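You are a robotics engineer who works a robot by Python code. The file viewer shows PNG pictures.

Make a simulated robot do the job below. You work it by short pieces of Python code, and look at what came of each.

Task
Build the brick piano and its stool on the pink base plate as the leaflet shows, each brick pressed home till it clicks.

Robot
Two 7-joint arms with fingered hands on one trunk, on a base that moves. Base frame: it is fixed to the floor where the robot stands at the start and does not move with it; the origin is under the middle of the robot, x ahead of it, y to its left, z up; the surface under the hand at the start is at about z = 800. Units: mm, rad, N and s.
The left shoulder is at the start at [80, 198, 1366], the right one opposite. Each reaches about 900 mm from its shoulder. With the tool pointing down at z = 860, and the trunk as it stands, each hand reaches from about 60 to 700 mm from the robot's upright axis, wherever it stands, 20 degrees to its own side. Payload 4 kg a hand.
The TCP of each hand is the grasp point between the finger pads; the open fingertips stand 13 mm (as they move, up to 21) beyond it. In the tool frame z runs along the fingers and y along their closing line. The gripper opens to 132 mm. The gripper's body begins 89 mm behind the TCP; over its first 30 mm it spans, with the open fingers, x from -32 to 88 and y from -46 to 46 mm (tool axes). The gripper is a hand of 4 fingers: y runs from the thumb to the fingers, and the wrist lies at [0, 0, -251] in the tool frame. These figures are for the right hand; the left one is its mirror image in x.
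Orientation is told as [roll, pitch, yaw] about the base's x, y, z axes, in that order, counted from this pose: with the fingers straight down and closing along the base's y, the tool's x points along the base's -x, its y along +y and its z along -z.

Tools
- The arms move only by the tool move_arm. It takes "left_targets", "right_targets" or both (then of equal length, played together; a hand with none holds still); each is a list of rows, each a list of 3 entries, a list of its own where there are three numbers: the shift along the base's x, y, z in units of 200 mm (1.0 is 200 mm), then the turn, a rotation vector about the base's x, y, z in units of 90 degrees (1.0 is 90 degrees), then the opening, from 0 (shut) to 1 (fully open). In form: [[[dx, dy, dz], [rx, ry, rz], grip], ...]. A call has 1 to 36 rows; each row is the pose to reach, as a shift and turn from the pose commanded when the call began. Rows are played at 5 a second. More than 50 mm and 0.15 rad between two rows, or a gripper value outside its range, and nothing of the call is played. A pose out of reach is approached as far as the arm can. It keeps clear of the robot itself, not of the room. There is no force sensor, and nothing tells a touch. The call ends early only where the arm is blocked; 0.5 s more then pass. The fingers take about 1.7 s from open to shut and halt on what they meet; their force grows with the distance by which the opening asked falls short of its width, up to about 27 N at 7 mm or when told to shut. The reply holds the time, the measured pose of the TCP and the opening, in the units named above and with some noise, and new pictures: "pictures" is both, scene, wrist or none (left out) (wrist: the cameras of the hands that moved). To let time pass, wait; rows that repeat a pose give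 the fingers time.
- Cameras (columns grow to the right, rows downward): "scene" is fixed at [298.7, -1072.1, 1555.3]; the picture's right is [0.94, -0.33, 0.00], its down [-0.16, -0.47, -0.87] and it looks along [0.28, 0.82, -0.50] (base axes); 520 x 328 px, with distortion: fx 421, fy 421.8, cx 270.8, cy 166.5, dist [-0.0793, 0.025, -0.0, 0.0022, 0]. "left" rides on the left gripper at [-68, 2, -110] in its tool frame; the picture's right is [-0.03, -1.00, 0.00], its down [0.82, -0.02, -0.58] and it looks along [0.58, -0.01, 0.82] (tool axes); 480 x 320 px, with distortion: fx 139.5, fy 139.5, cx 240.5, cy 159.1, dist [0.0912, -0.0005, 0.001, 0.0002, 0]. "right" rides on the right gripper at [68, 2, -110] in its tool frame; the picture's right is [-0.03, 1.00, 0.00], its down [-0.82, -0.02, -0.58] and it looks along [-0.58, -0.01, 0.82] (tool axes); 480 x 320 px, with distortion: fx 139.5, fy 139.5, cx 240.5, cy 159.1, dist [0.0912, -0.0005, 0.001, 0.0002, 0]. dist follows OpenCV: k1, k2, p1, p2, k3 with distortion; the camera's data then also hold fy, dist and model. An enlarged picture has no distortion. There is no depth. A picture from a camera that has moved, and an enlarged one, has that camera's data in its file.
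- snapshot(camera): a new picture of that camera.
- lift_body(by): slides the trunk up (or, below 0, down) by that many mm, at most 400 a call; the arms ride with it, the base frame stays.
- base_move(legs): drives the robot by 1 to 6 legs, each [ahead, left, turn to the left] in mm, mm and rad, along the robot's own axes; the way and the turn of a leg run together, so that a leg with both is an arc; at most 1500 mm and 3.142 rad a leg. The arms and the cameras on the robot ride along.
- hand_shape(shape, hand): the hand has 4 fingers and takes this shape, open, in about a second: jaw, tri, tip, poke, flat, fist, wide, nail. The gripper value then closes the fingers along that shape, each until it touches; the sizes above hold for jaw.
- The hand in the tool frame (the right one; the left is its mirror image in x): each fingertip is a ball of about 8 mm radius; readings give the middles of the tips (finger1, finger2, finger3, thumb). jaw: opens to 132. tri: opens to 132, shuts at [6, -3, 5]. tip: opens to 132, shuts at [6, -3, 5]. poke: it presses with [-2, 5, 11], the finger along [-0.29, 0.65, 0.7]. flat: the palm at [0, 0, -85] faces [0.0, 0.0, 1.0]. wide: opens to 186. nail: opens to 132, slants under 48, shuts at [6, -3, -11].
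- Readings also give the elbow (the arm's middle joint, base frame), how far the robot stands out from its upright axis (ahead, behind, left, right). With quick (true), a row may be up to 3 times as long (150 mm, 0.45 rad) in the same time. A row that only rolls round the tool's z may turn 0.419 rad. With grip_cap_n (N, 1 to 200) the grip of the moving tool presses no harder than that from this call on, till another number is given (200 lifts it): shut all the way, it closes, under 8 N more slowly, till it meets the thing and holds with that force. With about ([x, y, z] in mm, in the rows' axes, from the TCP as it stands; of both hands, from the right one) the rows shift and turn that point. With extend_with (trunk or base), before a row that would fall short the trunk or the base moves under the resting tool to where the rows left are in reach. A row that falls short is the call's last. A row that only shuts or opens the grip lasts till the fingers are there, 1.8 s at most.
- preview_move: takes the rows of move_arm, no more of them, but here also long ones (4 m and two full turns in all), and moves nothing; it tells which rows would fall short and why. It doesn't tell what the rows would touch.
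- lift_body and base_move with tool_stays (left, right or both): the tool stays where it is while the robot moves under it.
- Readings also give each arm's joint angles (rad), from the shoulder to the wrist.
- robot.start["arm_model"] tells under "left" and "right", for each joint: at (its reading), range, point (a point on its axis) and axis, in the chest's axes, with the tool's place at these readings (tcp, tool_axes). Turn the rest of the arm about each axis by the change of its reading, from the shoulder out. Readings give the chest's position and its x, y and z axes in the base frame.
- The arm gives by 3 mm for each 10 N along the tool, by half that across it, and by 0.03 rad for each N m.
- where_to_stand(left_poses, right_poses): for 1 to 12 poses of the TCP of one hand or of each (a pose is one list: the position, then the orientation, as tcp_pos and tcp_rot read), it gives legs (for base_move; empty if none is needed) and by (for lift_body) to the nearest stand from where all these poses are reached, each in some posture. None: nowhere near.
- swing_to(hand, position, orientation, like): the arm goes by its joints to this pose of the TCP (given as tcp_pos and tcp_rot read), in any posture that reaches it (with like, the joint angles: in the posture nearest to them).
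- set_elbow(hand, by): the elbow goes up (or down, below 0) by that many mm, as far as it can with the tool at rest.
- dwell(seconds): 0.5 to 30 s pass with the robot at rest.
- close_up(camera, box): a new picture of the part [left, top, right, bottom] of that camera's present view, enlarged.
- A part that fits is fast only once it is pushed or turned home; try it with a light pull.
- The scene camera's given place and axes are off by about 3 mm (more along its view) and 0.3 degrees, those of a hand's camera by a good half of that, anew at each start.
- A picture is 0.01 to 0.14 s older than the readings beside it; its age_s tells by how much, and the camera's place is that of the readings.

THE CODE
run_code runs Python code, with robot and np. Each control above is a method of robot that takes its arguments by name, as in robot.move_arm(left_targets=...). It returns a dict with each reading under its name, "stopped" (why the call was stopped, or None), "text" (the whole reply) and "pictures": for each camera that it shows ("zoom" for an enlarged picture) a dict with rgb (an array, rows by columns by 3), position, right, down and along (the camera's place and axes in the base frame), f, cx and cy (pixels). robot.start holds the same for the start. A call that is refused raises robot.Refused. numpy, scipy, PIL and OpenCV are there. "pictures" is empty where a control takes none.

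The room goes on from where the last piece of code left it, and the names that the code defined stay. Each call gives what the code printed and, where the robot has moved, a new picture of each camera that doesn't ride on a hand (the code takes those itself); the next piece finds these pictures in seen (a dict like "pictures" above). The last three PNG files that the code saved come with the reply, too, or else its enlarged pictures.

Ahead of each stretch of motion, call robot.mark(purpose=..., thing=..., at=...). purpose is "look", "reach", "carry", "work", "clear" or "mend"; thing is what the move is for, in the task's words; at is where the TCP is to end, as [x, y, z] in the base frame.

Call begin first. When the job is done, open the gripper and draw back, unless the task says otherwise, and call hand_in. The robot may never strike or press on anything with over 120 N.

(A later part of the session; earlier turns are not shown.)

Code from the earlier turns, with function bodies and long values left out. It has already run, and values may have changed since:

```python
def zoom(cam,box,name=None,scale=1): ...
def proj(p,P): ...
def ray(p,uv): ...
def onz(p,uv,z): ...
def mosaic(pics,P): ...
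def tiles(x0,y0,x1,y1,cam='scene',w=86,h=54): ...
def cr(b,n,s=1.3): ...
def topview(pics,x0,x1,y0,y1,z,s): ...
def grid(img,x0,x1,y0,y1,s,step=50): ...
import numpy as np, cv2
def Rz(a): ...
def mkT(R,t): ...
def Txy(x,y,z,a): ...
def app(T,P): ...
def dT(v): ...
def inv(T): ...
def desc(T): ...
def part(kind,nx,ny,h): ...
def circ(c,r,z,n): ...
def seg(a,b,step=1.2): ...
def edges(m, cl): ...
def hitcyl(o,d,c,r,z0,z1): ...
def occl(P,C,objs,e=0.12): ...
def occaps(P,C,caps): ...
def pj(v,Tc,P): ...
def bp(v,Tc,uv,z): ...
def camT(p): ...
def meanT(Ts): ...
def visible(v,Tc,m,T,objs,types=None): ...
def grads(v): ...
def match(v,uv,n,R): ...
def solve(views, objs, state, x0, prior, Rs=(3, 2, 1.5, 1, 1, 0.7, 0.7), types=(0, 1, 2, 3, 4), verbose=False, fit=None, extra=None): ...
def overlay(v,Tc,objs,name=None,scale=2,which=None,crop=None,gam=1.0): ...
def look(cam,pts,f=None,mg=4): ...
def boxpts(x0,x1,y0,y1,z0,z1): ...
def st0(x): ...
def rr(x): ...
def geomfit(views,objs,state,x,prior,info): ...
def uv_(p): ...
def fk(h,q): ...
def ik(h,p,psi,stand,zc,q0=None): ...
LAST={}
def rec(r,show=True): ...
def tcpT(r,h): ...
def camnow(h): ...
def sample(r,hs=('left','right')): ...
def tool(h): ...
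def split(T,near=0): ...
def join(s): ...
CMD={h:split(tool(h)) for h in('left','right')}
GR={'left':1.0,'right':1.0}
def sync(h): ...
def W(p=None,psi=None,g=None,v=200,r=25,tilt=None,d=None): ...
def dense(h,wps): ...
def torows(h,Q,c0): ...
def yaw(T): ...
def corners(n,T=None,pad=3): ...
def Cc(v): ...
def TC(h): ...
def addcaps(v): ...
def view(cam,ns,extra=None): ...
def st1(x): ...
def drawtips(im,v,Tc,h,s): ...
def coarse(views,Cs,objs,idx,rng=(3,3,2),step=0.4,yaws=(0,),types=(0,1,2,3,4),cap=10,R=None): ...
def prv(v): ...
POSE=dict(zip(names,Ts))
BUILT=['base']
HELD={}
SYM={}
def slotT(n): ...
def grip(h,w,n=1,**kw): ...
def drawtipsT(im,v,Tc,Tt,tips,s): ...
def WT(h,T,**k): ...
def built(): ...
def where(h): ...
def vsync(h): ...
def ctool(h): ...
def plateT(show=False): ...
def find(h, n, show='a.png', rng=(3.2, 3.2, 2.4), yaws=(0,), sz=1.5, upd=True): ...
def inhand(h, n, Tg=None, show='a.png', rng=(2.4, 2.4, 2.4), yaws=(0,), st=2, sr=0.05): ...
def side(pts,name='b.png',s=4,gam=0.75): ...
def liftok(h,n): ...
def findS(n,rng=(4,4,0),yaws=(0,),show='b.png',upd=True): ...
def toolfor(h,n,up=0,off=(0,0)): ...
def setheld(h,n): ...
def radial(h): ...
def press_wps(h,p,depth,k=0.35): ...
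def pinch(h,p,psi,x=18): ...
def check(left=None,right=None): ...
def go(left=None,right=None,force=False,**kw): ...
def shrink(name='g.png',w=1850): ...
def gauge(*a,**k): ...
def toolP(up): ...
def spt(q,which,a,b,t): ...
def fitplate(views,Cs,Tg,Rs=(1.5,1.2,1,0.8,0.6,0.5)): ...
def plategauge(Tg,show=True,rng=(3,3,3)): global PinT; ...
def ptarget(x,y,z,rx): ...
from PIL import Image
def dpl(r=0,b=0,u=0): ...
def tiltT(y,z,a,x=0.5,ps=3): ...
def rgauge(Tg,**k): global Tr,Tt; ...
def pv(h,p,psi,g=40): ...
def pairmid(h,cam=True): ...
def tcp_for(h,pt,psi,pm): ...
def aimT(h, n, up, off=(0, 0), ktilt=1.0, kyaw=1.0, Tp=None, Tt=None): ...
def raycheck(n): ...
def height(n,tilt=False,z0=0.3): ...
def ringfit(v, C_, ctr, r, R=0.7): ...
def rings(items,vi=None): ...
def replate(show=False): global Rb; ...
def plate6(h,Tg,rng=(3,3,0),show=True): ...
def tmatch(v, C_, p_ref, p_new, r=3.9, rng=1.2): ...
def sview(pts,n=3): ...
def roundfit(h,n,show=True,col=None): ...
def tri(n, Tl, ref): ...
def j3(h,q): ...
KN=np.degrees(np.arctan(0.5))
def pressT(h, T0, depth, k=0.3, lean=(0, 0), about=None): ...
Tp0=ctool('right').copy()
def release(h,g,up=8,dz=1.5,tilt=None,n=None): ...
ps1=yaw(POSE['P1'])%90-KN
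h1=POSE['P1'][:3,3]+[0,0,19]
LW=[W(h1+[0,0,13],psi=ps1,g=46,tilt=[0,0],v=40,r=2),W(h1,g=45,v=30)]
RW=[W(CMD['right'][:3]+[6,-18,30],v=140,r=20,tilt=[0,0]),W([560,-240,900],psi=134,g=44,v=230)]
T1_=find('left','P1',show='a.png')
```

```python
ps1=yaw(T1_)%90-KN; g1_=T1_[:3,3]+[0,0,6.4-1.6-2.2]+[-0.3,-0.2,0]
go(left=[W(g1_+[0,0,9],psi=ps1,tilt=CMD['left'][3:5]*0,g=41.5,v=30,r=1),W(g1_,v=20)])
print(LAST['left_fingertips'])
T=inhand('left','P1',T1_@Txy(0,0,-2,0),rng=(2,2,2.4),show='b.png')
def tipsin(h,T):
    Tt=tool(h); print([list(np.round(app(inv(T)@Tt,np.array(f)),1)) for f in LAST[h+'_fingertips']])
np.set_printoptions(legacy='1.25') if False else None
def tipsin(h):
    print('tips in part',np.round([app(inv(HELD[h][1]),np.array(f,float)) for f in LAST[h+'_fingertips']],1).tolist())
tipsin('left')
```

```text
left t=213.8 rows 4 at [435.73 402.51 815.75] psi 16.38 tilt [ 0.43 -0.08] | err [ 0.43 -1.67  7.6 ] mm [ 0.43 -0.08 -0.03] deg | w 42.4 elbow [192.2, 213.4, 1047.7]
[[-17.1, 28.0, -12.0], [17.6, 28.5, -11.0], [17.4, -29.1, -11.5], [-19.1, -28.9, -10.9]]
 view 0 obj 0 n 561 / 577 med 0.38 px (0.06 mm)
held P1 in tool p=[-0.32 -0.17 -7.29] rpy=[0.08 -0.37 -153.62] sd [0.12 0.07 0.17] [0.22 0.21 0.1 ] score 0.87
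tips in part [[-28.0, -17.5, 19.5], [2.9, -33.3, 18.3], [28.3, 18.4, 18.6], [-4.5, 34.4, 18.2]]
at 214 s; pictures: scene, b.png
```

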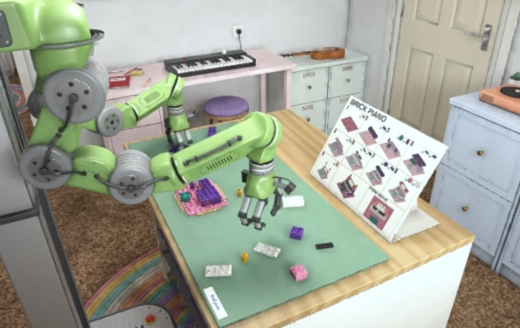

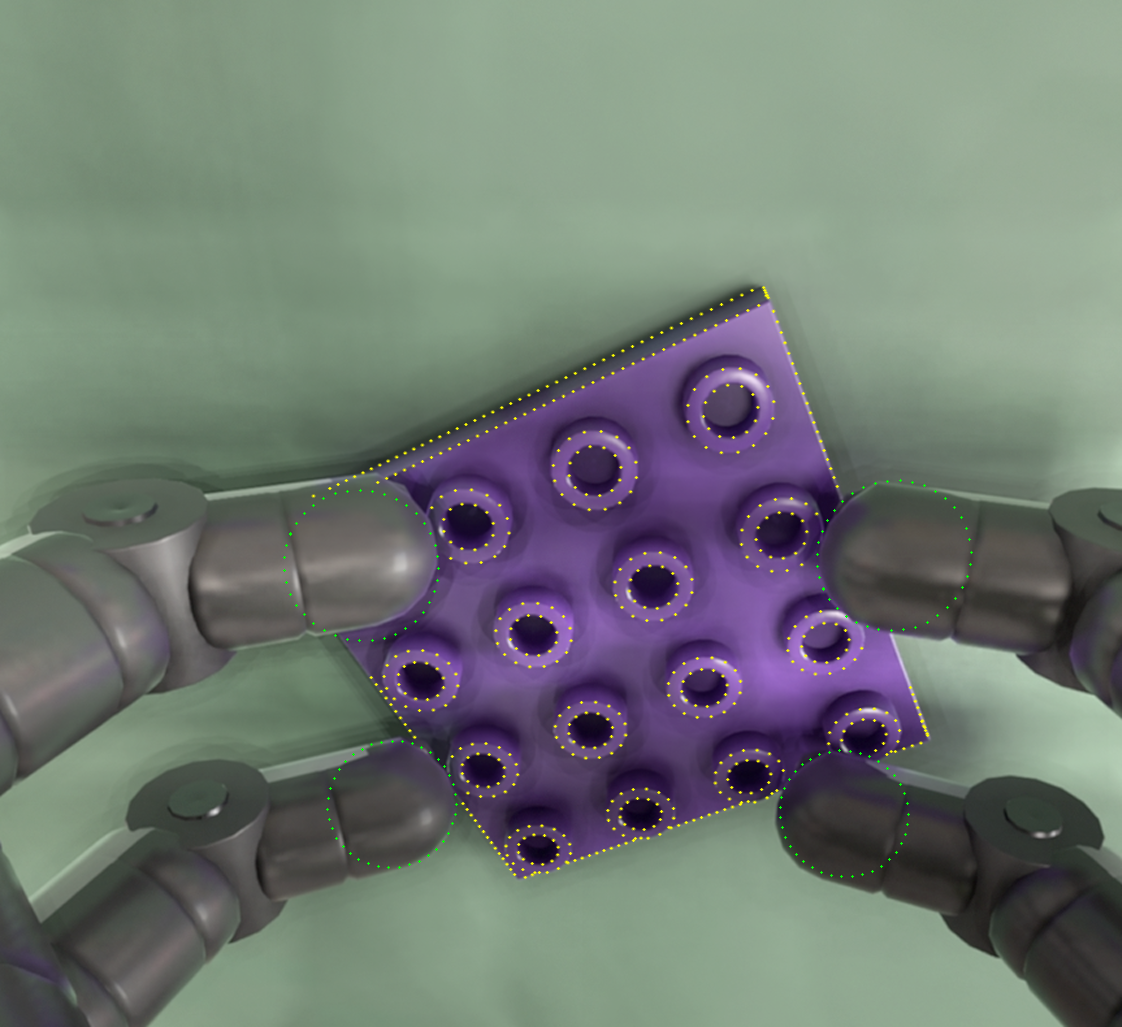

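```python
ps1=yaw(T1_)%90-32.5
g1b=g1_+[0,0,1.0]
print(check([W(g1b,psi=ps1)]))
go(left=[W(g1_+[0,0,8.5],v=30,r=0.5),W(g1_+[0,0,9],psi=ps1,g=45.5,v=2,r=0.2),W(g1b,v=14)])
print(LAST['left_fingertips'],LAST['left_joint angles'])
T=inhand('left','P1',T1_@Txy(0,0,-2,0),rng=(2,2,2.4),show='b.png'); tipsin('left')
```

```text
(True, 'every row is in reach\nleft fingertips at the last pose, as now bent (base frame): [[448.0, 434.0, 823.0], [412.0, 429.0, 822.0], [422.0, 373.0, 823.0], [459.0, 378.0, 822.0]]')
left t=215.2 rows 6 at [436.88 403.49 813.06] psi 10.37 tilt [0.45 0.06] | err [ 1.59 -0.68  3.91] mm [ 0.45  0.06 -0.11] deg | w 44.6 elbow [190.8, 216.2, 1046.2]
[[-18.1, 31.4, -11.6], [18.4, 30.8, -11.5], [18.5, -30.7, -11.5], [-19.1, -31.0, -11.7]] [0.513, -0.476, 1.269, 0.939, 2.396, 2.142, -2.787]
 view 0 obj 0 n 607 / 619 med 0.38 px (0.06 mm)
held P1 in tool p=[-0.80 -0.09 -4.99] rpy=[0.11 -0.30 -147.57] sd [0.1  0.06 0.15] [0.19 0.2  0.09] score 0.89
tips in part [[-32.7, -16.4, 16.8], [-1.6, -35.5, 16.6], [31.4, 16.4, 16.3], [-0.1, 36.8, 16.6]]
at 215 s; pictures: scene, b.png
```

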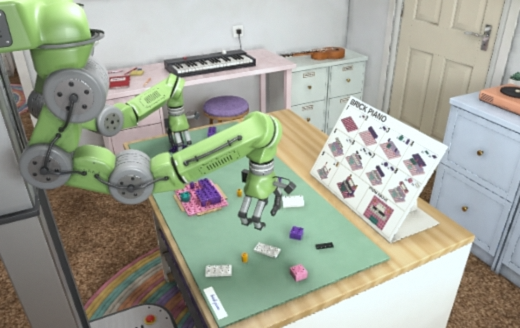

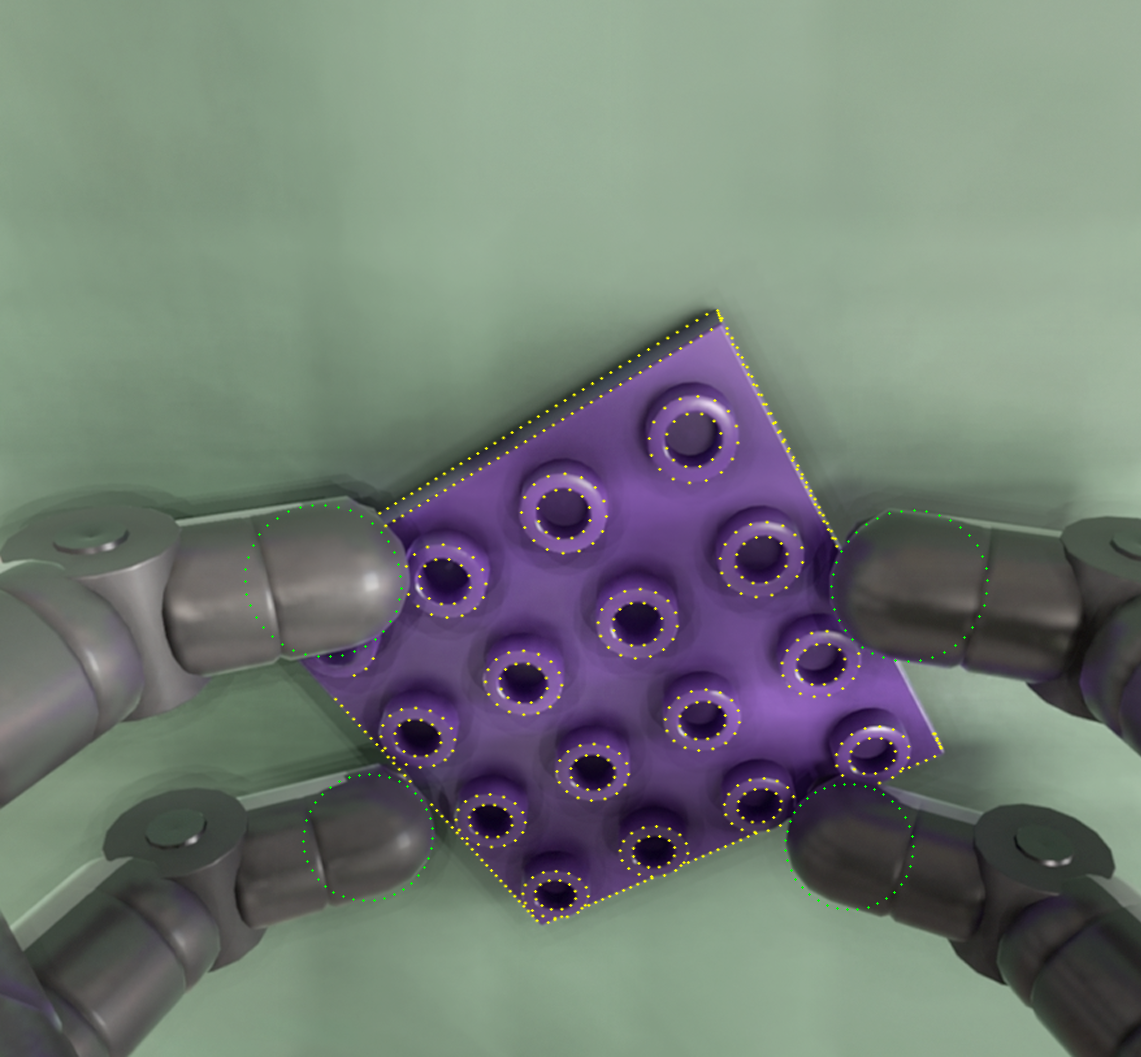

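```python
r=rec(robot.move_arm(left_targets=[[[0,0,-1.0/200],[0,0,0],45.5/132],[[0,0,-1.0/200],[0,0,0],0]],grip_cap_n=5)); CMD['left'][2]-=1.0; GR['left']=0.0
print(r['left_width'],r['left_fingertips'])
T=inhand('left','P1',None,rng=(2,2,2),yaws=(-2,0,2),show=None); tipsin('left')
robot.mark(purpose='carry',thing='purple 4x4 plate (left)',at=list(slotT('P1')[:3,3]+[0,0,14]))
go(left=[W(d=[4,-6,18],v=50)])
T=inhand('left','P1',None,rng=(2.4,2.4,2.4),yaws=(-4,-2,0,2,4),sr=0.1); tipsin('left'); print(LAST['left_width'],desc(T))
```

```text
40.9 [[-18.0, 29.7, -10.5], [18.2, 26.8, -10.8], [18.1, -28.8, -11.1], [-18.2, -27.1, -10.9]]
 view 0 obj 0 n 547 / 559 med 0.39 px (0.06 mm)
held P1 in tool p=[-0.83 0.21 -5.12] rpy=[0.07 -0.42 -147.53] sd [0.11 0.07 0.17] [0.21 0.21 0.1 ] score 0.90
tips in part [[-31.6, -14.7, 15.9], [0.5, -31.7, 16.0], [30.3, 15.2, 16.0], [-1.3, 33.3, 16.0]]
left t=217.2 rows 3 at [440.3  398.49 828.01] psi 10.31 tilt [0.26 0.15] | err [1.   0.31 1.86] mm [ 0.26  0.15 -0.17] deg | w 39.4 elbow [191.1, 214.9, 1051.4]
 view 0 obj 0 n 524 / 537 med 0.28 px (0.05 mm)
held P1 in tool p=[-0.54 -0.44 -5.73] rpy=[0.15 0.12 -148.30] sd [0.1  0.07 0.16] [0.21 0.2  0.1 ] score 0.83
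tips in part [[-30.1, -14.0, 16.3], [1.1, -30.8, 16.6], [29.8, 14.9, 16.9], [-2.9, 31.7, 16.8]]
39.4 p=[439.84 397.98 822.28] rpy=[-0.14 0.19 -137.99]
at 217 s; pictures: scene, a.png
```

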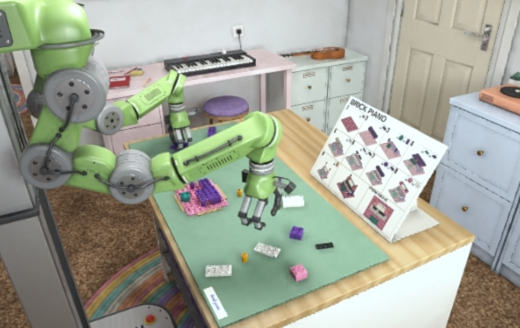

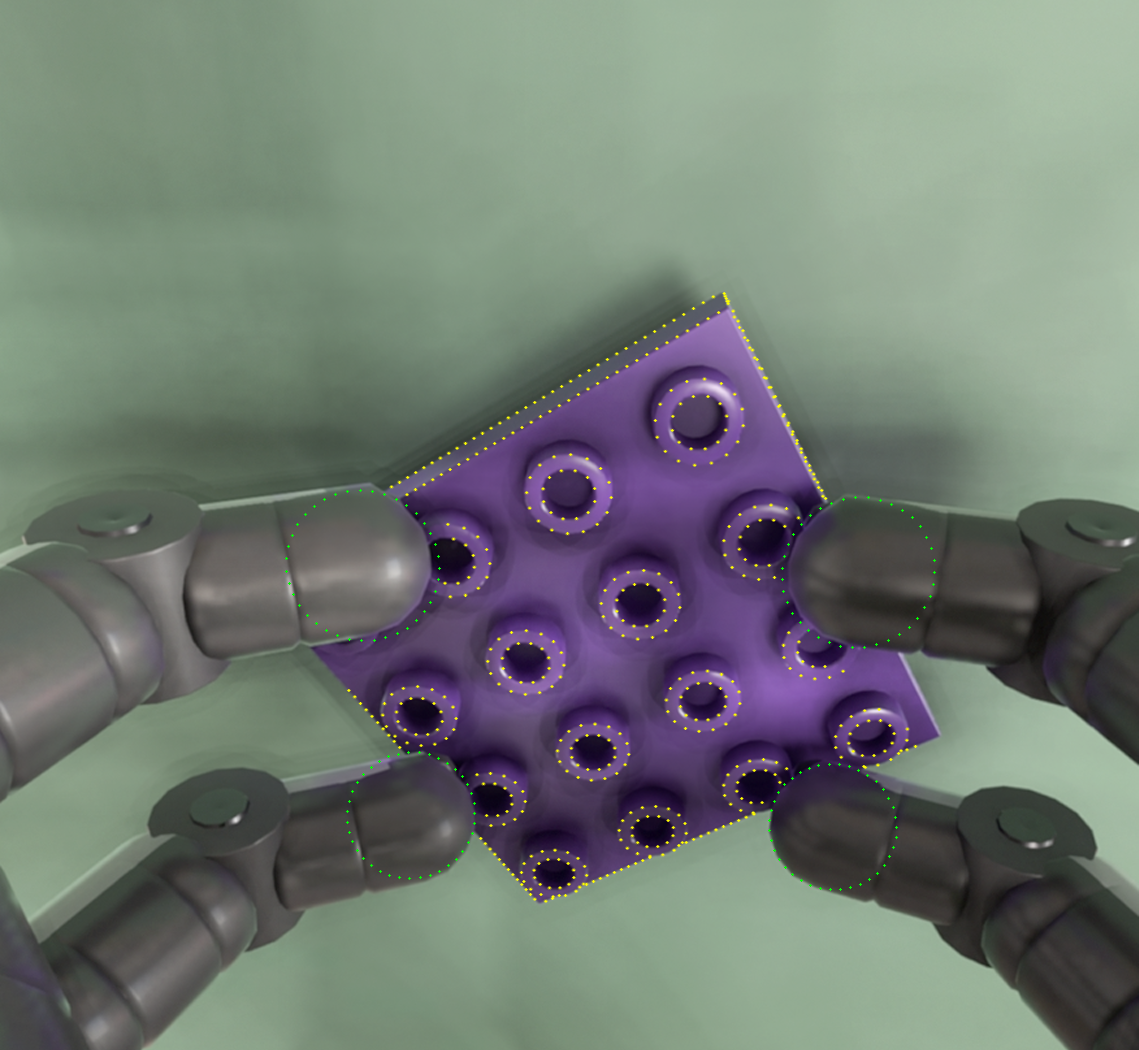

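```python
sync('left'); SYM['P1']=0
T1=toolfor('left','P1',up=9,off=(-1.5,0)); s1=split(T1,CMD['left'][5]); print(s1)
LW=[W(CMD['left'][:3]+[14,-50,24],psi=16,v=140,r=30),WT('left',Txy(0,18,8,0)@T1,v=200,r=10),WT('left',T1,v=50)]
r=go(left=LW)
E=gauge('left','P1',sr=0.03,rng=(1.6,1.6,1.6),pad=30,rngc=(2.8,2.8,2.8))
```

```text
[458.24013953  87.28560613 848.31435621  -0.00248176   0.00229309   1.15764982]
left t=219.9 rows 11 at [457.36  84.97 849.69] psi 66.15 tilt [-0.01 -0.05] | err [-0.88 -2.31  1.37] mm [ 0.13 -0.18 -0.18] deg | w 39.1 elbow [170.3, 164.7, 1016.1]
GAUGE P1 off slot (right,back,up): p=[0.26 -0.94 10.63] rpy=[0.52 -0.24 -0.14] sd [0.09 0.07 0.12] [0.2  0.21 0.09] score 0.81
    [('left', 531, 538, 0.05), ('scene', 345, 503, 0.18)] scene shift [-0.04 -0.03 -0.  ]
    vision - cmd [-0.78 -1.99  1.71] [ 0.07 -0.32 -0.14]
    in tool p=[-0.41 -0.46 -5.81] rpy=[0.34 -0.13 -148.29]
at 220 s; pictures: scene, g.png
```

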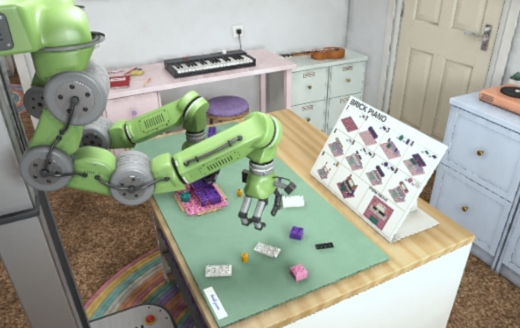

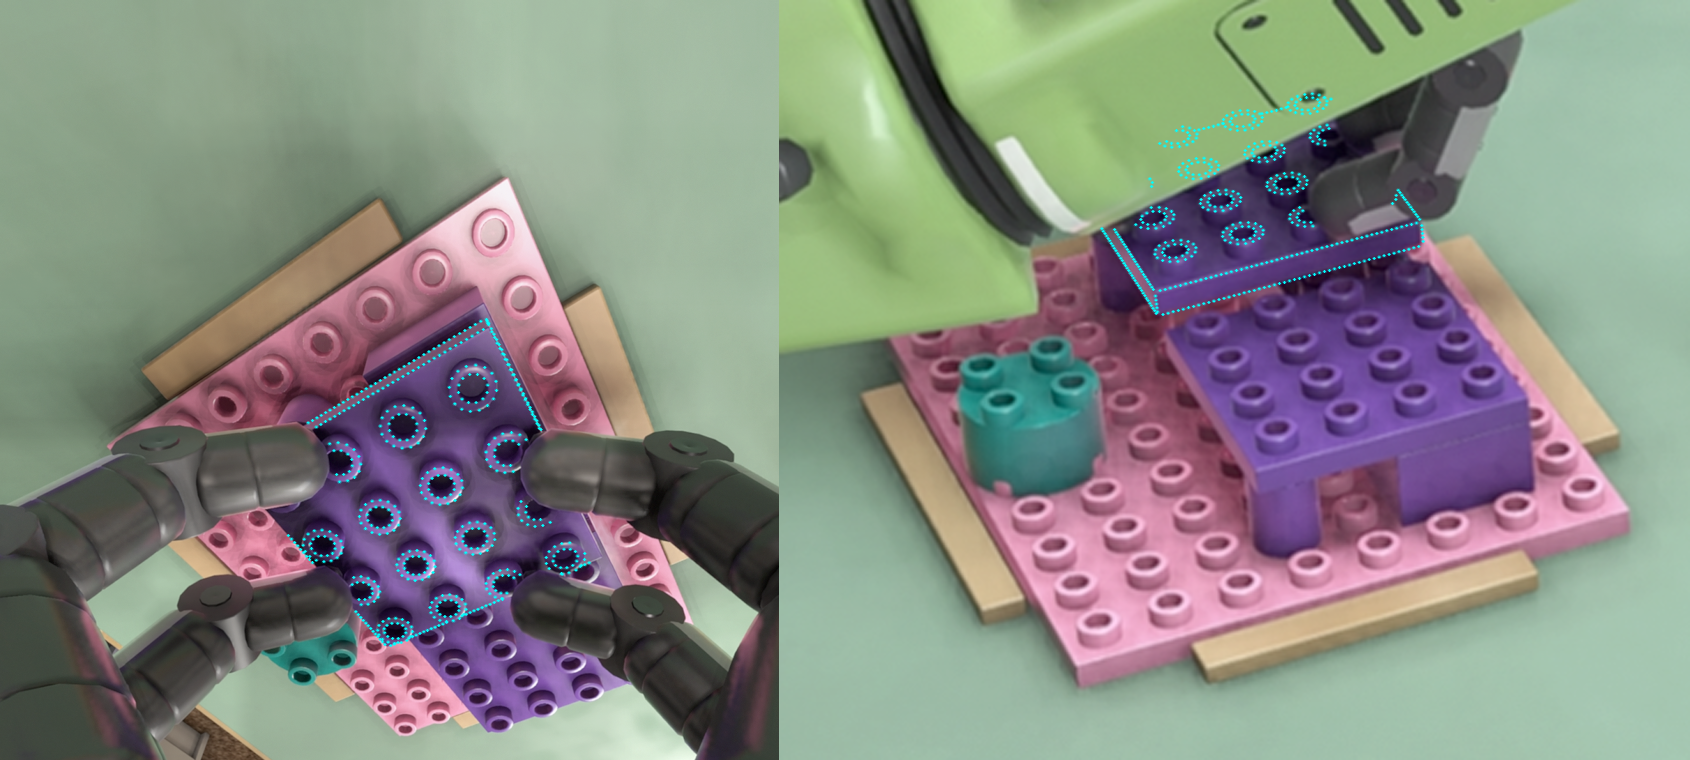

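```python
T0=aimT('left','P1',8,off=(-0.9,-0.4)); T1=aimT('left','P1',5.2,off=(-0.8,-0.5))
go(left=[WT('left',T0,v=12,r=0.5),WT('left',T1,v=12)])
E=gauge('left','P1',sr=0.03,rng=(1.2,1.2,1.2),pad=30,show=False)
Image.new('RGB',(8,8)).save('n.png')
```

```text
left t=220.8 rows 3 at [458.66  86.53 843.76] psi 66.77 tilt [0.11 0.41] | err [ 0.86  0.14 -0.84] mm [0.03 0.06 0.45] deg | w 39.1 elbow [172.4, 165.6, 1013.1]
GAUGE P1 off slot (right,back,up): p=[-1.28 0.56 4.11] rpy=[0.02 -0.19 0.36] sd [0.09 0.07 0.13] [0.22 0.21 0.1 ] score 0.79
    [('left', 505, 536, 0.05), ('scene', 328, 451, 0.23)] scene shift [-0.07  0.01  0.  ]
    vision - cmd [ 1.08  0.71 -0.97] [-0.04  0.02  0.38]
    in tool p=[-0.53 -0.40 -5.93] rpy=[0.39 -0.29 -148.32]
at 221 s; pictures: scene, n.png
```

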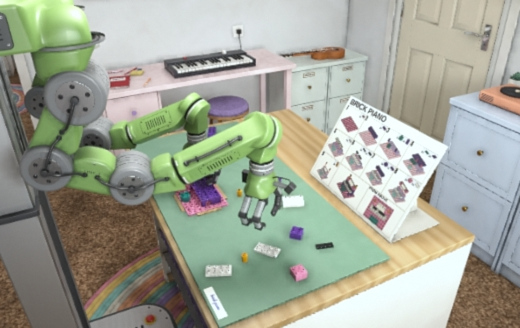

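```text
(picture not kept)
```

```python
robot.mark(purpose='work',thing='purple 4x4 plate (left)',at=list(aimT('left','P1',0)[:3,3]))
T0=aimT('left','P1',4.5,off=(-0.1,0.0),ktilt=0.5,kyaw=0.7); T1=aimT('left','P1',2.6,off=(-0.1,-0.1),ktilt=0.5,kyaw=0.7)
go(left=[WT('left',T0,v=4,r=0.1),WT('left',T1,v=8)])
E=gauge('left','P1',sr=0.03,rng=(1.2,1.2,1.2),pad=30,show=False,store=False)
Image.new('RGB',(8,8)).save('n.png')
```

```text
left t=221.7 rows 3 at [459.01  85.63 842.8 ] psi 66.12 tilt [0.01 0.48] | err [ 0.61 -0.2   0.69] mm [-0.13  0.08 -0.33] deg | w 39.1 elbow [172.4, 165.6, 1013.1]
GAUGE P1 off slot (right,back,up): p=[0.11 -0.03 3.40] rpy=[0.25 -0.00 -0.03] sd [0.08 0.07 0.12] [0.21 0.2  0.09] score 0.84
    [('left', 528, 537, 0.05), ('scene', 343, 453, 0.2)] scene shift [ 0.3  0.  -0. ]
    vision - cmd [ 0.12 -0.25  0.85] [-0.09  0.04 -0.19]
    in tool p=[-0.48 -0.36 -5.98] rpy=[0.67 -0.11 -148.26]
at 222 s; pictures: scene, n.png
```

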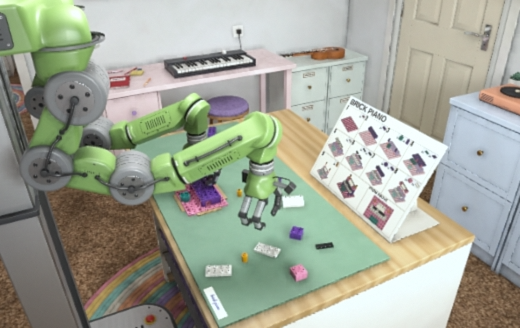

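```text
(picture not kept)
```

```python
Tp0=ctool('left').copy()
go(left=[WT('left',pressT('left',Tp0,19.5,k=0.24,lean=(0.5,4.5)),v=25)])
E=gauge('left','P1',slotT('P1')@Txy(0,0,0.5,0),sr=0.04,rng=(0.8,0.8,1.6),pad=30,store=False); print(LAST['left_fingertips'])
```

```text
left t=223.0 rows 5 at [458.11  85.78 837.04] psi 66.24 tilt [-0.2   3.24] | err [ 4.22 -1.3  14.43] mm [-0.2  -1.68 -0.21] deg | w 40.9 elbow [184.4, 161.5, 1015.7]
GAUGE P1 off slot (right,back,up): p=[-0.01 0.03 0.56] rpy=[1.67 0.59 -0.03] sd [0.07 0.06 0.11] [0.19 0.18 0.09] score 0.79
    [('left', 531, 543, 0.04), ('scene', 360, 421, 0.17)] scene shift [ 0.47 -0.02  0.  ]
    vision - cmd [ 4.55 -1.75 15.31] [-0.32 -1.73 -0.1 ]
    in tool p=[0.01 -0.46 -3.77] rpy=[4.88 0.46 -148.31]
[[-17.1, 28.4, -10.9], [17.5, 26.4, -11.1], [17.5, -27.8, -12.9], [-19.3, -26.0, -14.1]]
at 223 s; pictures: scene, g.png
```

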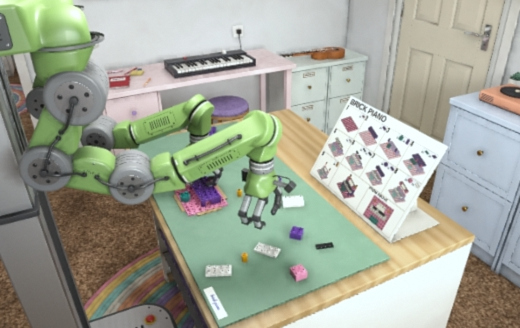

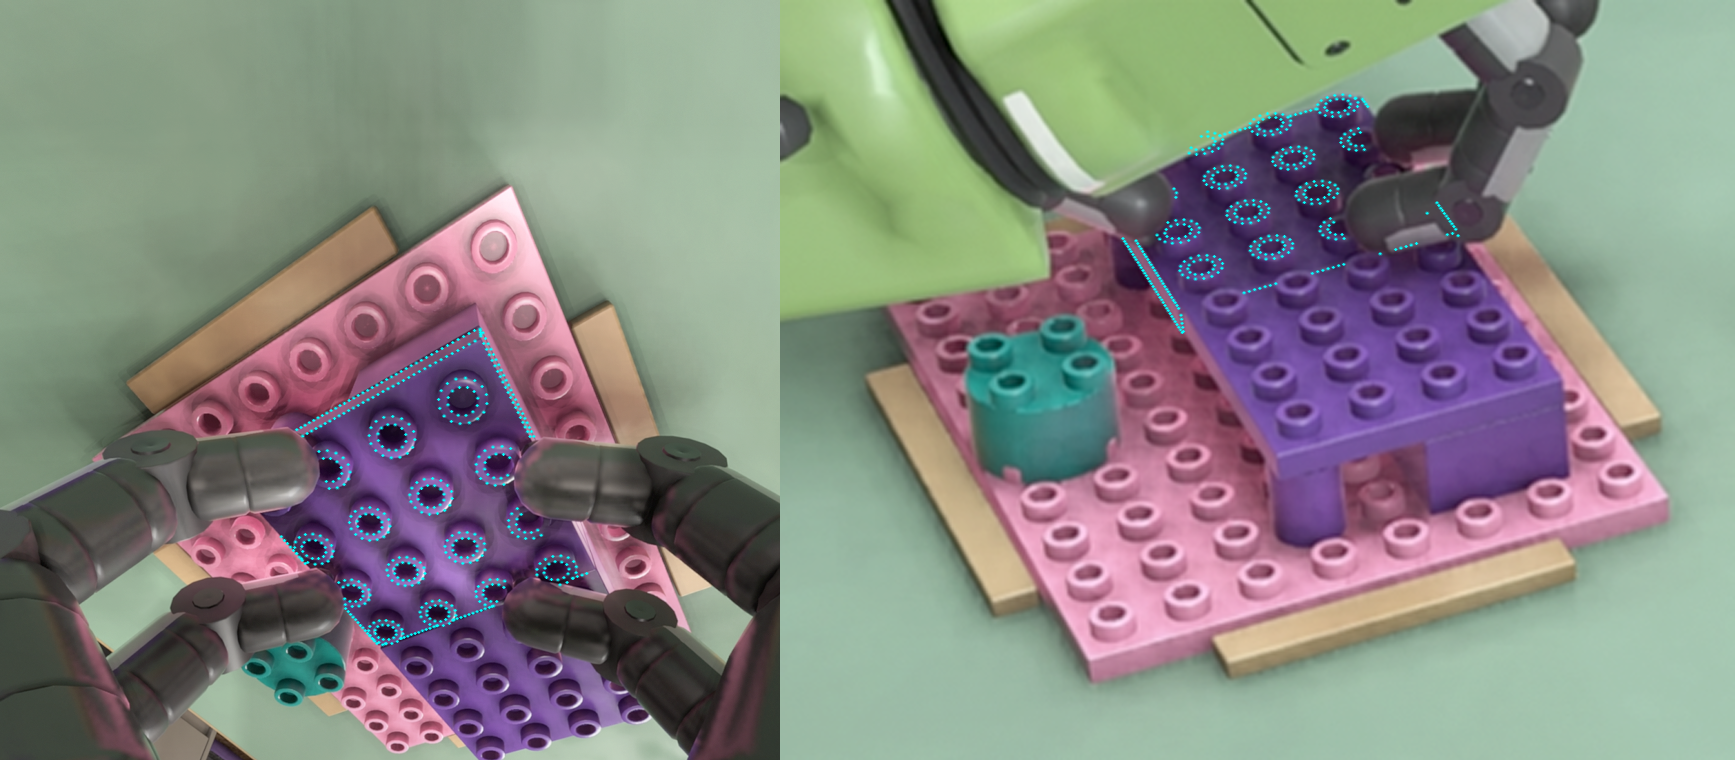

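```python
go(left=[WT('left',pressT('left',Tp0,23.5,k=0.26,lean=(-2.5,5.5)),v=20)])
E=gauge('left','P1',slotT('P1')@Txy(0,0,0.3,0),sr=0.04,rng=(0.8,0.8,1.2),pad=30,store=False); print(LAST['left_fingertips'])
```

```text
left t=223.7 rows 2 at [458.13  85.48 836.93] psi 65.99 tilt [-2.99  3.84] | err [ 5.63 -1.93 18.32] mm [ 0.11 -1.66 -0.44] deg | w 41.9 elbow [181.4, 164.6, 1017.9]
GAUGE P1 off slot (right,back,up): p=[-0.02 -0.08 0.15] rpy=[0.00 -0.38 -0.06] sd [0.08 0.07 0.1 ] [0.19 0.17 0.09] score 0.83
    [('left', 522, 542, 0.04), ('scene', 377, 439, 0.17)] scene shift [ 0.52 -0.01  0.  ]
    vision - cmd [ 5.64 -1.99 18.11] [ 0.19 -1.69 -0.29]
    in tool p=[0.12 -0.62 -2.96] rpy=[4.18 1.98 -148.12]
[[-17.4, 29.1, -12.9], [17.7, 26.0, -11.1], [17.7, -29.2, -13.8], [-18.9, -26.8, -13.7]]
at 224 s; pictures: scene, g.png
```

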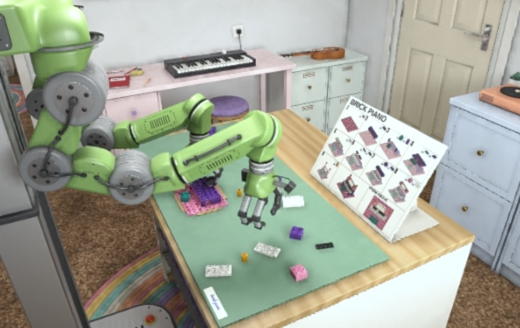

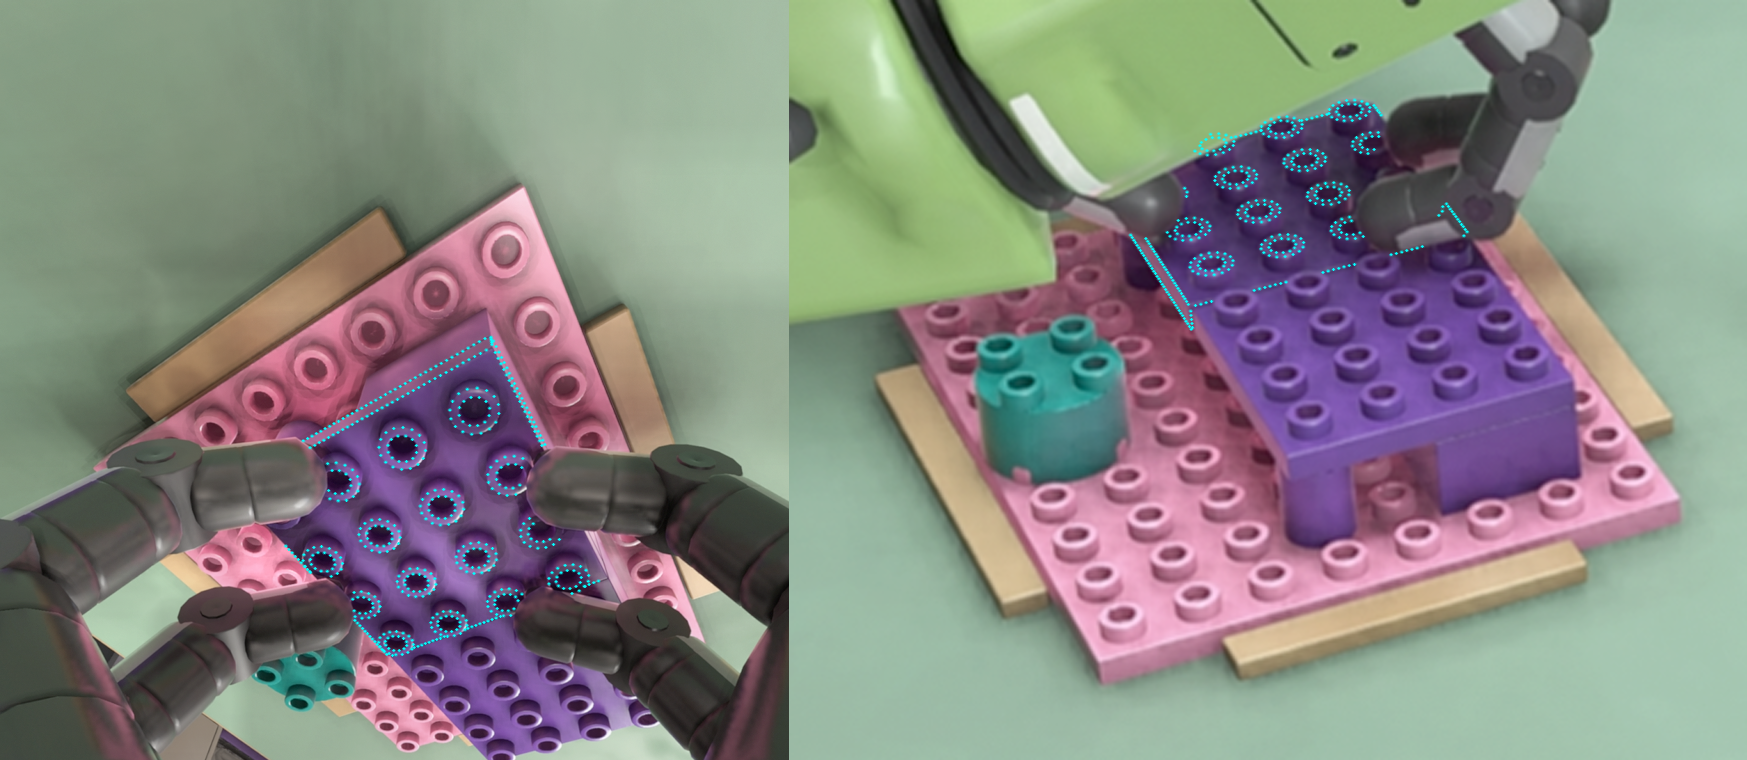

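```python
go(left=[WT('left',pressT('left',Tp0,23.5,k=0.27,lean=(2,5.0)),v=20)])
E=gauge('left','P1',slotT('P1')@Txy(0,0,0.1,0),sr=0.04,rng=(0.8,0.8,0.8),pad=30,store=False,show=False)
robot.mark(purpose='clear',thing='purple 4x4 plate (left)',at=list(tool('left')[:3,3]+[0,0,14]))
release('left',44,up=12,dz=2.2,tilt=[0,0.01])
BUILT.append('P1'); replate()
E=gauge('left','P1',slotT('P1'),sr=0.03,rng=(0.8,0.8,0.8),pad=40,rngc=(2.8,2.8,4)); height('P1',tilt=True); height('P2',tilt=True)
```

```text
left t=224.4 rows 1 at [457.7   85.91 837.32] psi 66.22 tilt [0.23 3.33] | err [ 5.44 -1.56 18.71] mm [-1.19 -2.3  -0.23] deg | w 41.6 elbow [180.7, 164.2, 1020.3]
GAUGE P1 off slot (right,back,up): p=[-0.03 -0.07 0.14] rpy=[0.10 -0.35 -0.05] sd [0.07 0.07 0.11] [0.2  0.18 0.09] score 0.85
    [('left', 527, 546, 0.04), ('scene', 363, 431, 0.16)] scene shift [0.55 0.05 0.  ]
    vision - cmd [ 5.91 -1.76 18.49] [-1.13 -2.34 -0.08]
    in tool p=[-0.30 -0.75 -3.35] rpy=[3.32 -1.09 -148.43]
    vision - cmd [ 5.91 -1.76 18.49] [-1.13 -2.34 -0.08]
left t=225.4 rows 3 at [457.49  85.03 839.93] psi 66.39 tilt [0.08 0.7 ] | err [-0.68 -0.67  0.64] mm [ 0.08  0.13 -0.05] deg | w 39.1 elbow [169.4, 164.0, 1012.9]
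[[-19.0, 29.3, -10.6], [17.9, 29.7, -11.3], [18.1, -30.1, -10.8], [-19.4, -30.6, -11.0]]
left t=227.2 rows 2 at [457.61  87.   849.65] psi 66.22 tilt [0.18 0.75] | err [-0.56  1.3  -1.65] mm [ 0.18  0.17 -0.23] deg | w 43.5 elbow [171.5, 163.6, 1018.3]
plate moved [-1.04  0.43] deg -0.02 score 0.84 vs home p=[-1.10 -0.11 0.00] rpy=[0.00 0.00 -0.16]
GAUGE P1 off slot (right,back,up): p=[0.02 -0.03 0.16] rpy=[0.04 -0.34 -0.03] sd [0.07 0.06 0.11] [0.19 0.18 0.09] score 0.84
    [('left', 635, 645, 0.04), ('scene', 419, 534, 0.18)] scene shift [0.09 0.17 0.  ]
    vision - cmd [-0.75  0.63 -0.74] [ 0.16  0.08 -0.18]
    in tool p=[-0.64 -0.65 -16.81] rpy=[0.67 -0.58 -148.29]
HEIGHT P1 left+scene 0.20±0.06 tilt [ 0.12 -0.33] | left 0.20±0.06 tilt [ 0.11 -0.34] | scene 0.11±0.18 tilt [ 0.1  -0.27]
HEIGHT P2 left+scene -0.03±0.06 tilt [-0.08 -0.02] | left -0.03±0.09 tilt [-0.06 -0.06] | scene 0.03±0.13 tilt [-0.07  0.2 ]
at 227 s; pictures: scene, g.png
```

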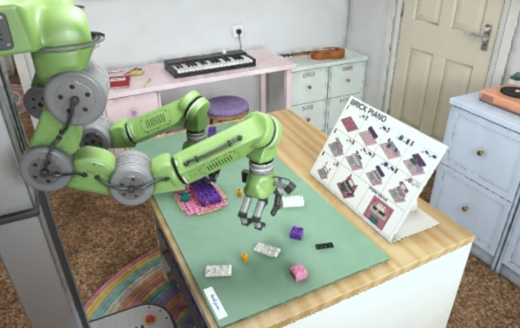

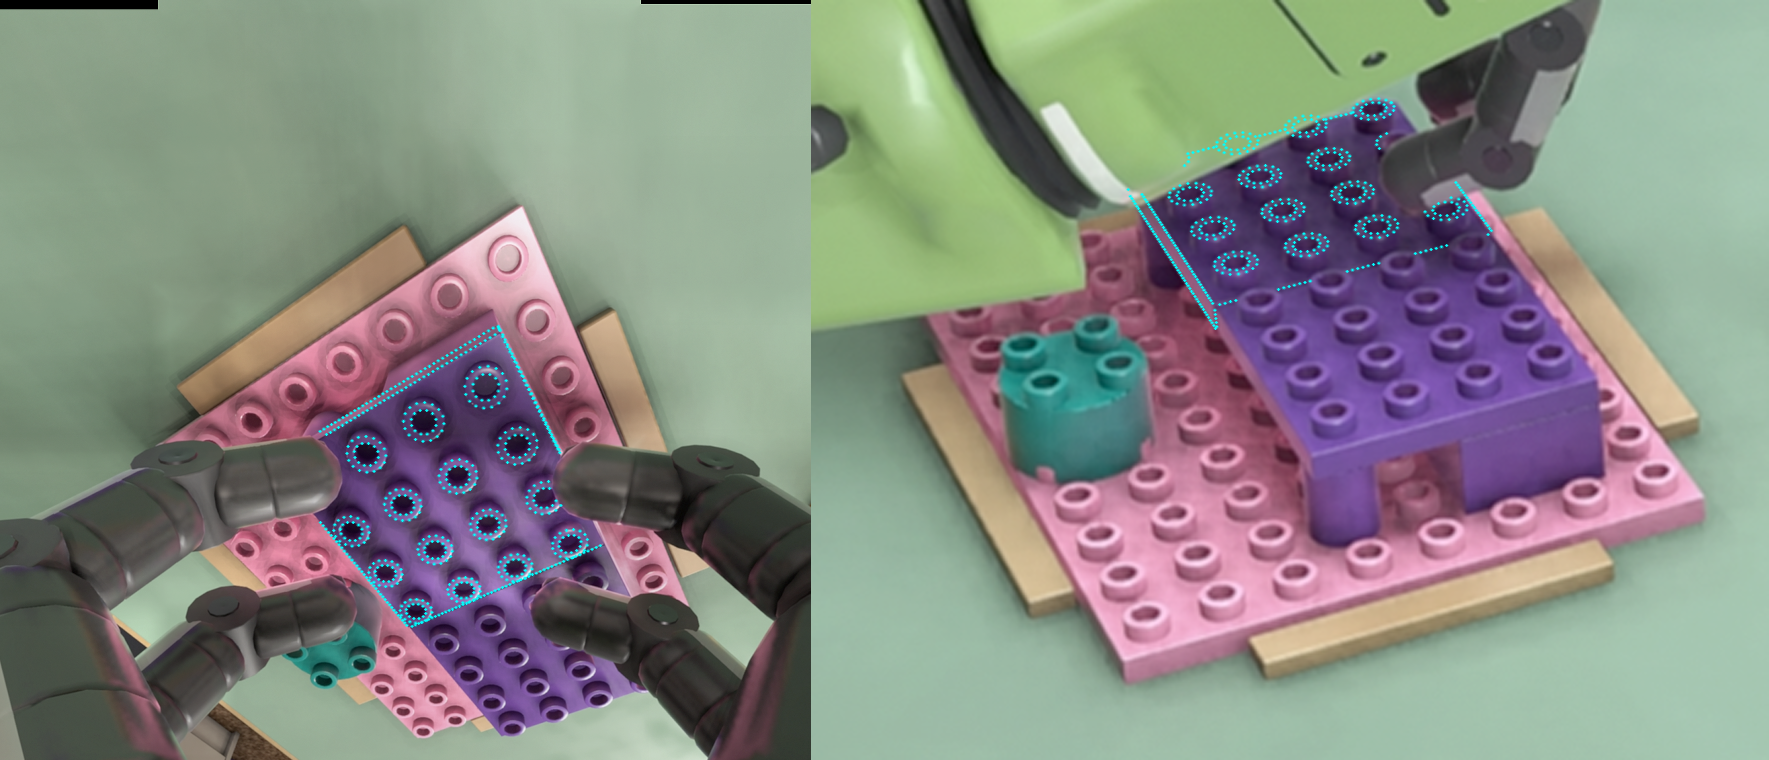

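```python
psG=yaw(POSE['base'])+180
def nailT(h,xy,ztop,psi): return app(POSE['base'],np.array([xy[0],xy[1],ztop]))+[0,0,-1.8]
pc=nailT('left',(-24,32),36.3,psG)
robot.mark(purpose='work',thing='purple 4x4 plate (left)',at=list(pc))
go(left=[W(pc+[0,0,7],psi=psG,tilt=[0,0],g=8,v=20)])
E=gauge('left','P1',slotT('P1'),sr=0.02,rng=(0.4,0.4,0.4),pad=30); print(LAST['left_fingertips'])
```

```text
left t=228.7 rows 5 at [474.65  79.92 848.85] psi 98.14 tilt [-0.09  0.27] | err [ 0.09  0.07 -0.63] mm [-0.09  0.27  0.13] deg | w 11.1 elbow [189.0, 159.8, 1010.8]
GAUGE P1 off slot (right,back,up): p=[-0.01 -0.05 0.19] rpy=[-0.03 -0.33 -0.09] sd [0.08 0.08 0.12] [0.28 0.23 0.11] score 0.74
    [('left', 433, 482, 0.06), ('scene', 357, 531, 0.23)] scene shift [0.09 0.18 0.  ]
    vision - cmd [ 0.09 -0.82  0.38] [-0.16  0.24  0.16]
    in tool p=[8.92 15.93 -16.14] rpy=[0.23 -0.20 179.74]
[[-17.9, 12.7, -10.7], [17.9, 13.5, -10.8], [18.8, -13.0, -10.7], [-19.1, -12.9, -10.8]]
at 229 s; pictures: scene, g.png
```

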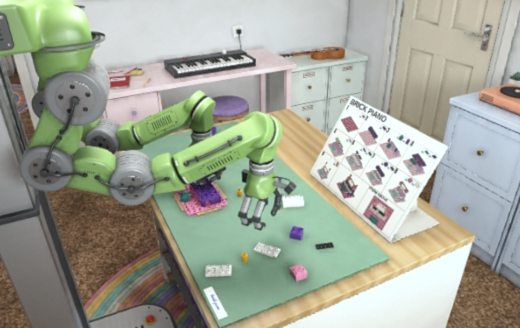

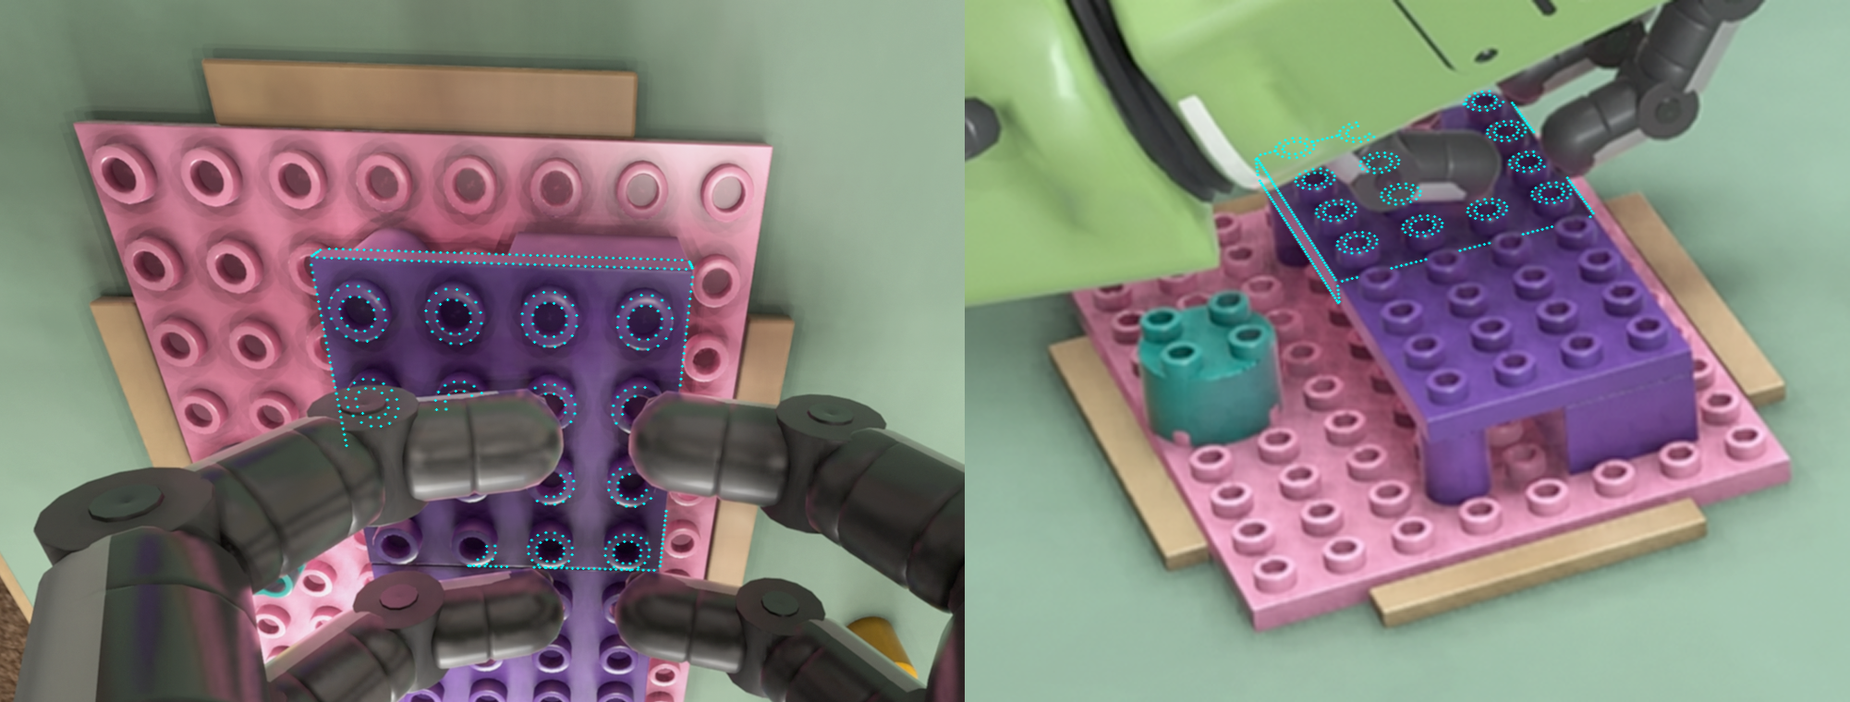

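```python
pc=nailT('left',(-24.8,32),36.3,psG); Tp0=join(np.r_[pc,0,0,np.radians(psG)])
go(left=[W(pc+[0,0,1.5],psi=psG,tilt=[0,0],v=25,r=0.5),WT('left',pressT('left',Tp0,18.5,k=0.25,lean=(1.0,0.5)),v=30)])
E=gauge('left','P1',slotT('P1'),sr=0.02,rng=(0.4,0.4,0.4),pad=30,store=False,show=False); print(LAST['left_fingertips']); height('P1',tilt=True)
s=vsync('left')
robot.mark(purpose='clear',thing='purple 4x4 plate (left)',at=list(pc+[0,0,14]))
go(left=[W(pc+[0,0,1],tilt=[0,0],v=50,r=1),W(pc+[0,0,14],v=50)])
E=gauge('left','P1',slotT('P1'),sr=0.02,rng=(0.4,0.4,0.4),pad=40,rngc=(2.8,2.8,5)); height('P1',tilt=True); height('P2',tilt=True)
```

```text
left t=230.2 rows 5 at [473.75  79.99 840.64] psi 97.80 tilt [ 0.76 -0.62] | err [ 3.76 -1.89 16.65] mm [-0.16 -1.25 -0.21] deg | w 9.8 elbow [186.9, 158.6, 1001.6]
GAUGE P1 off slot (right,back,up): p=[0.00 -0.04 0.04] rpy=[-0.08 -0.20 -0.02] sd [0.09 0.08 0.14] [0.31 0.26 0.12] score 0.71
    [('left', 358, 401, 0.07), ('scene', 241, 415, 0.16)] scene shift [0.08 0.22 0.  ]
    vision - cmd [ 3.71 -1.74 16.02] [-0.16 -1.29 -0.18]
    in tool p=[7.48 15.34 -6.26] rpy=[-0.84 -0.87 -179.83]
[[-17.8, 11.2, -11.7], [17.9, 10.6, -13.1], [18.0, -11.4, -12.7], [-19.7, -11.4, -11.9]]
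HEIGHT P1 left+scene 0.06±0.10 tilt [-0.   -0.21] | left 0.05±0.12 tilt [-0.01 -0.19] | scene 0.08±0.31 tilt [ 0.19 -0.71]
    vision - cmd [ 3.71 -1.74 16.02] [-0.16 -1.29 -0.18]
left t=231.5 rows 4 at [473.87  80.87 856.49] psi 97.84 tilt [ 0.13 -0.19] | err [-0.57  0.22  0.01] mm [ 0.13 -0.19 -0.17] deg | w 8.1 elbow [187.8, 159.5, 1009.0]
GAUGE P1 off slot (right,back,up): p=[-0.06 -0.05 0.08] rpy=[-0.12 -0.12 -0.08] sd [0.08 0.08 0.13] [0.28 0.23 0.11] score 0.74
    [('left', 434, 476, 0.06), ('scene', 393, 556, 0.2)] scene shift [0.1  0.19 0.  ]
    vision - cmd [-0.14 -0.24 -0.34] [ 0.21 -0.2  -0.16]
    in tool p=[7.36 15.99 -22.44] rpy=[-0.35 -0.30 -179.92]
HEIGHT P1 left+scene 0.01±0.08 tilt [ 0.01 -0.23] | left -0.00±0.11 tilt [ 0.06 -0.2 ] | scene -0.08±0.23 tilt [-0.16 -0.39]
HEIGHT P2 left+scene -0.04±0.09 tilt [-0.06 -0.2 ] | left 0.01±0.23 tilt [ 0.21 -0.73] | scene 0.03±0.13 tilt [-0.06  0.24]
at 231 s; pictures: scene, g.png
```

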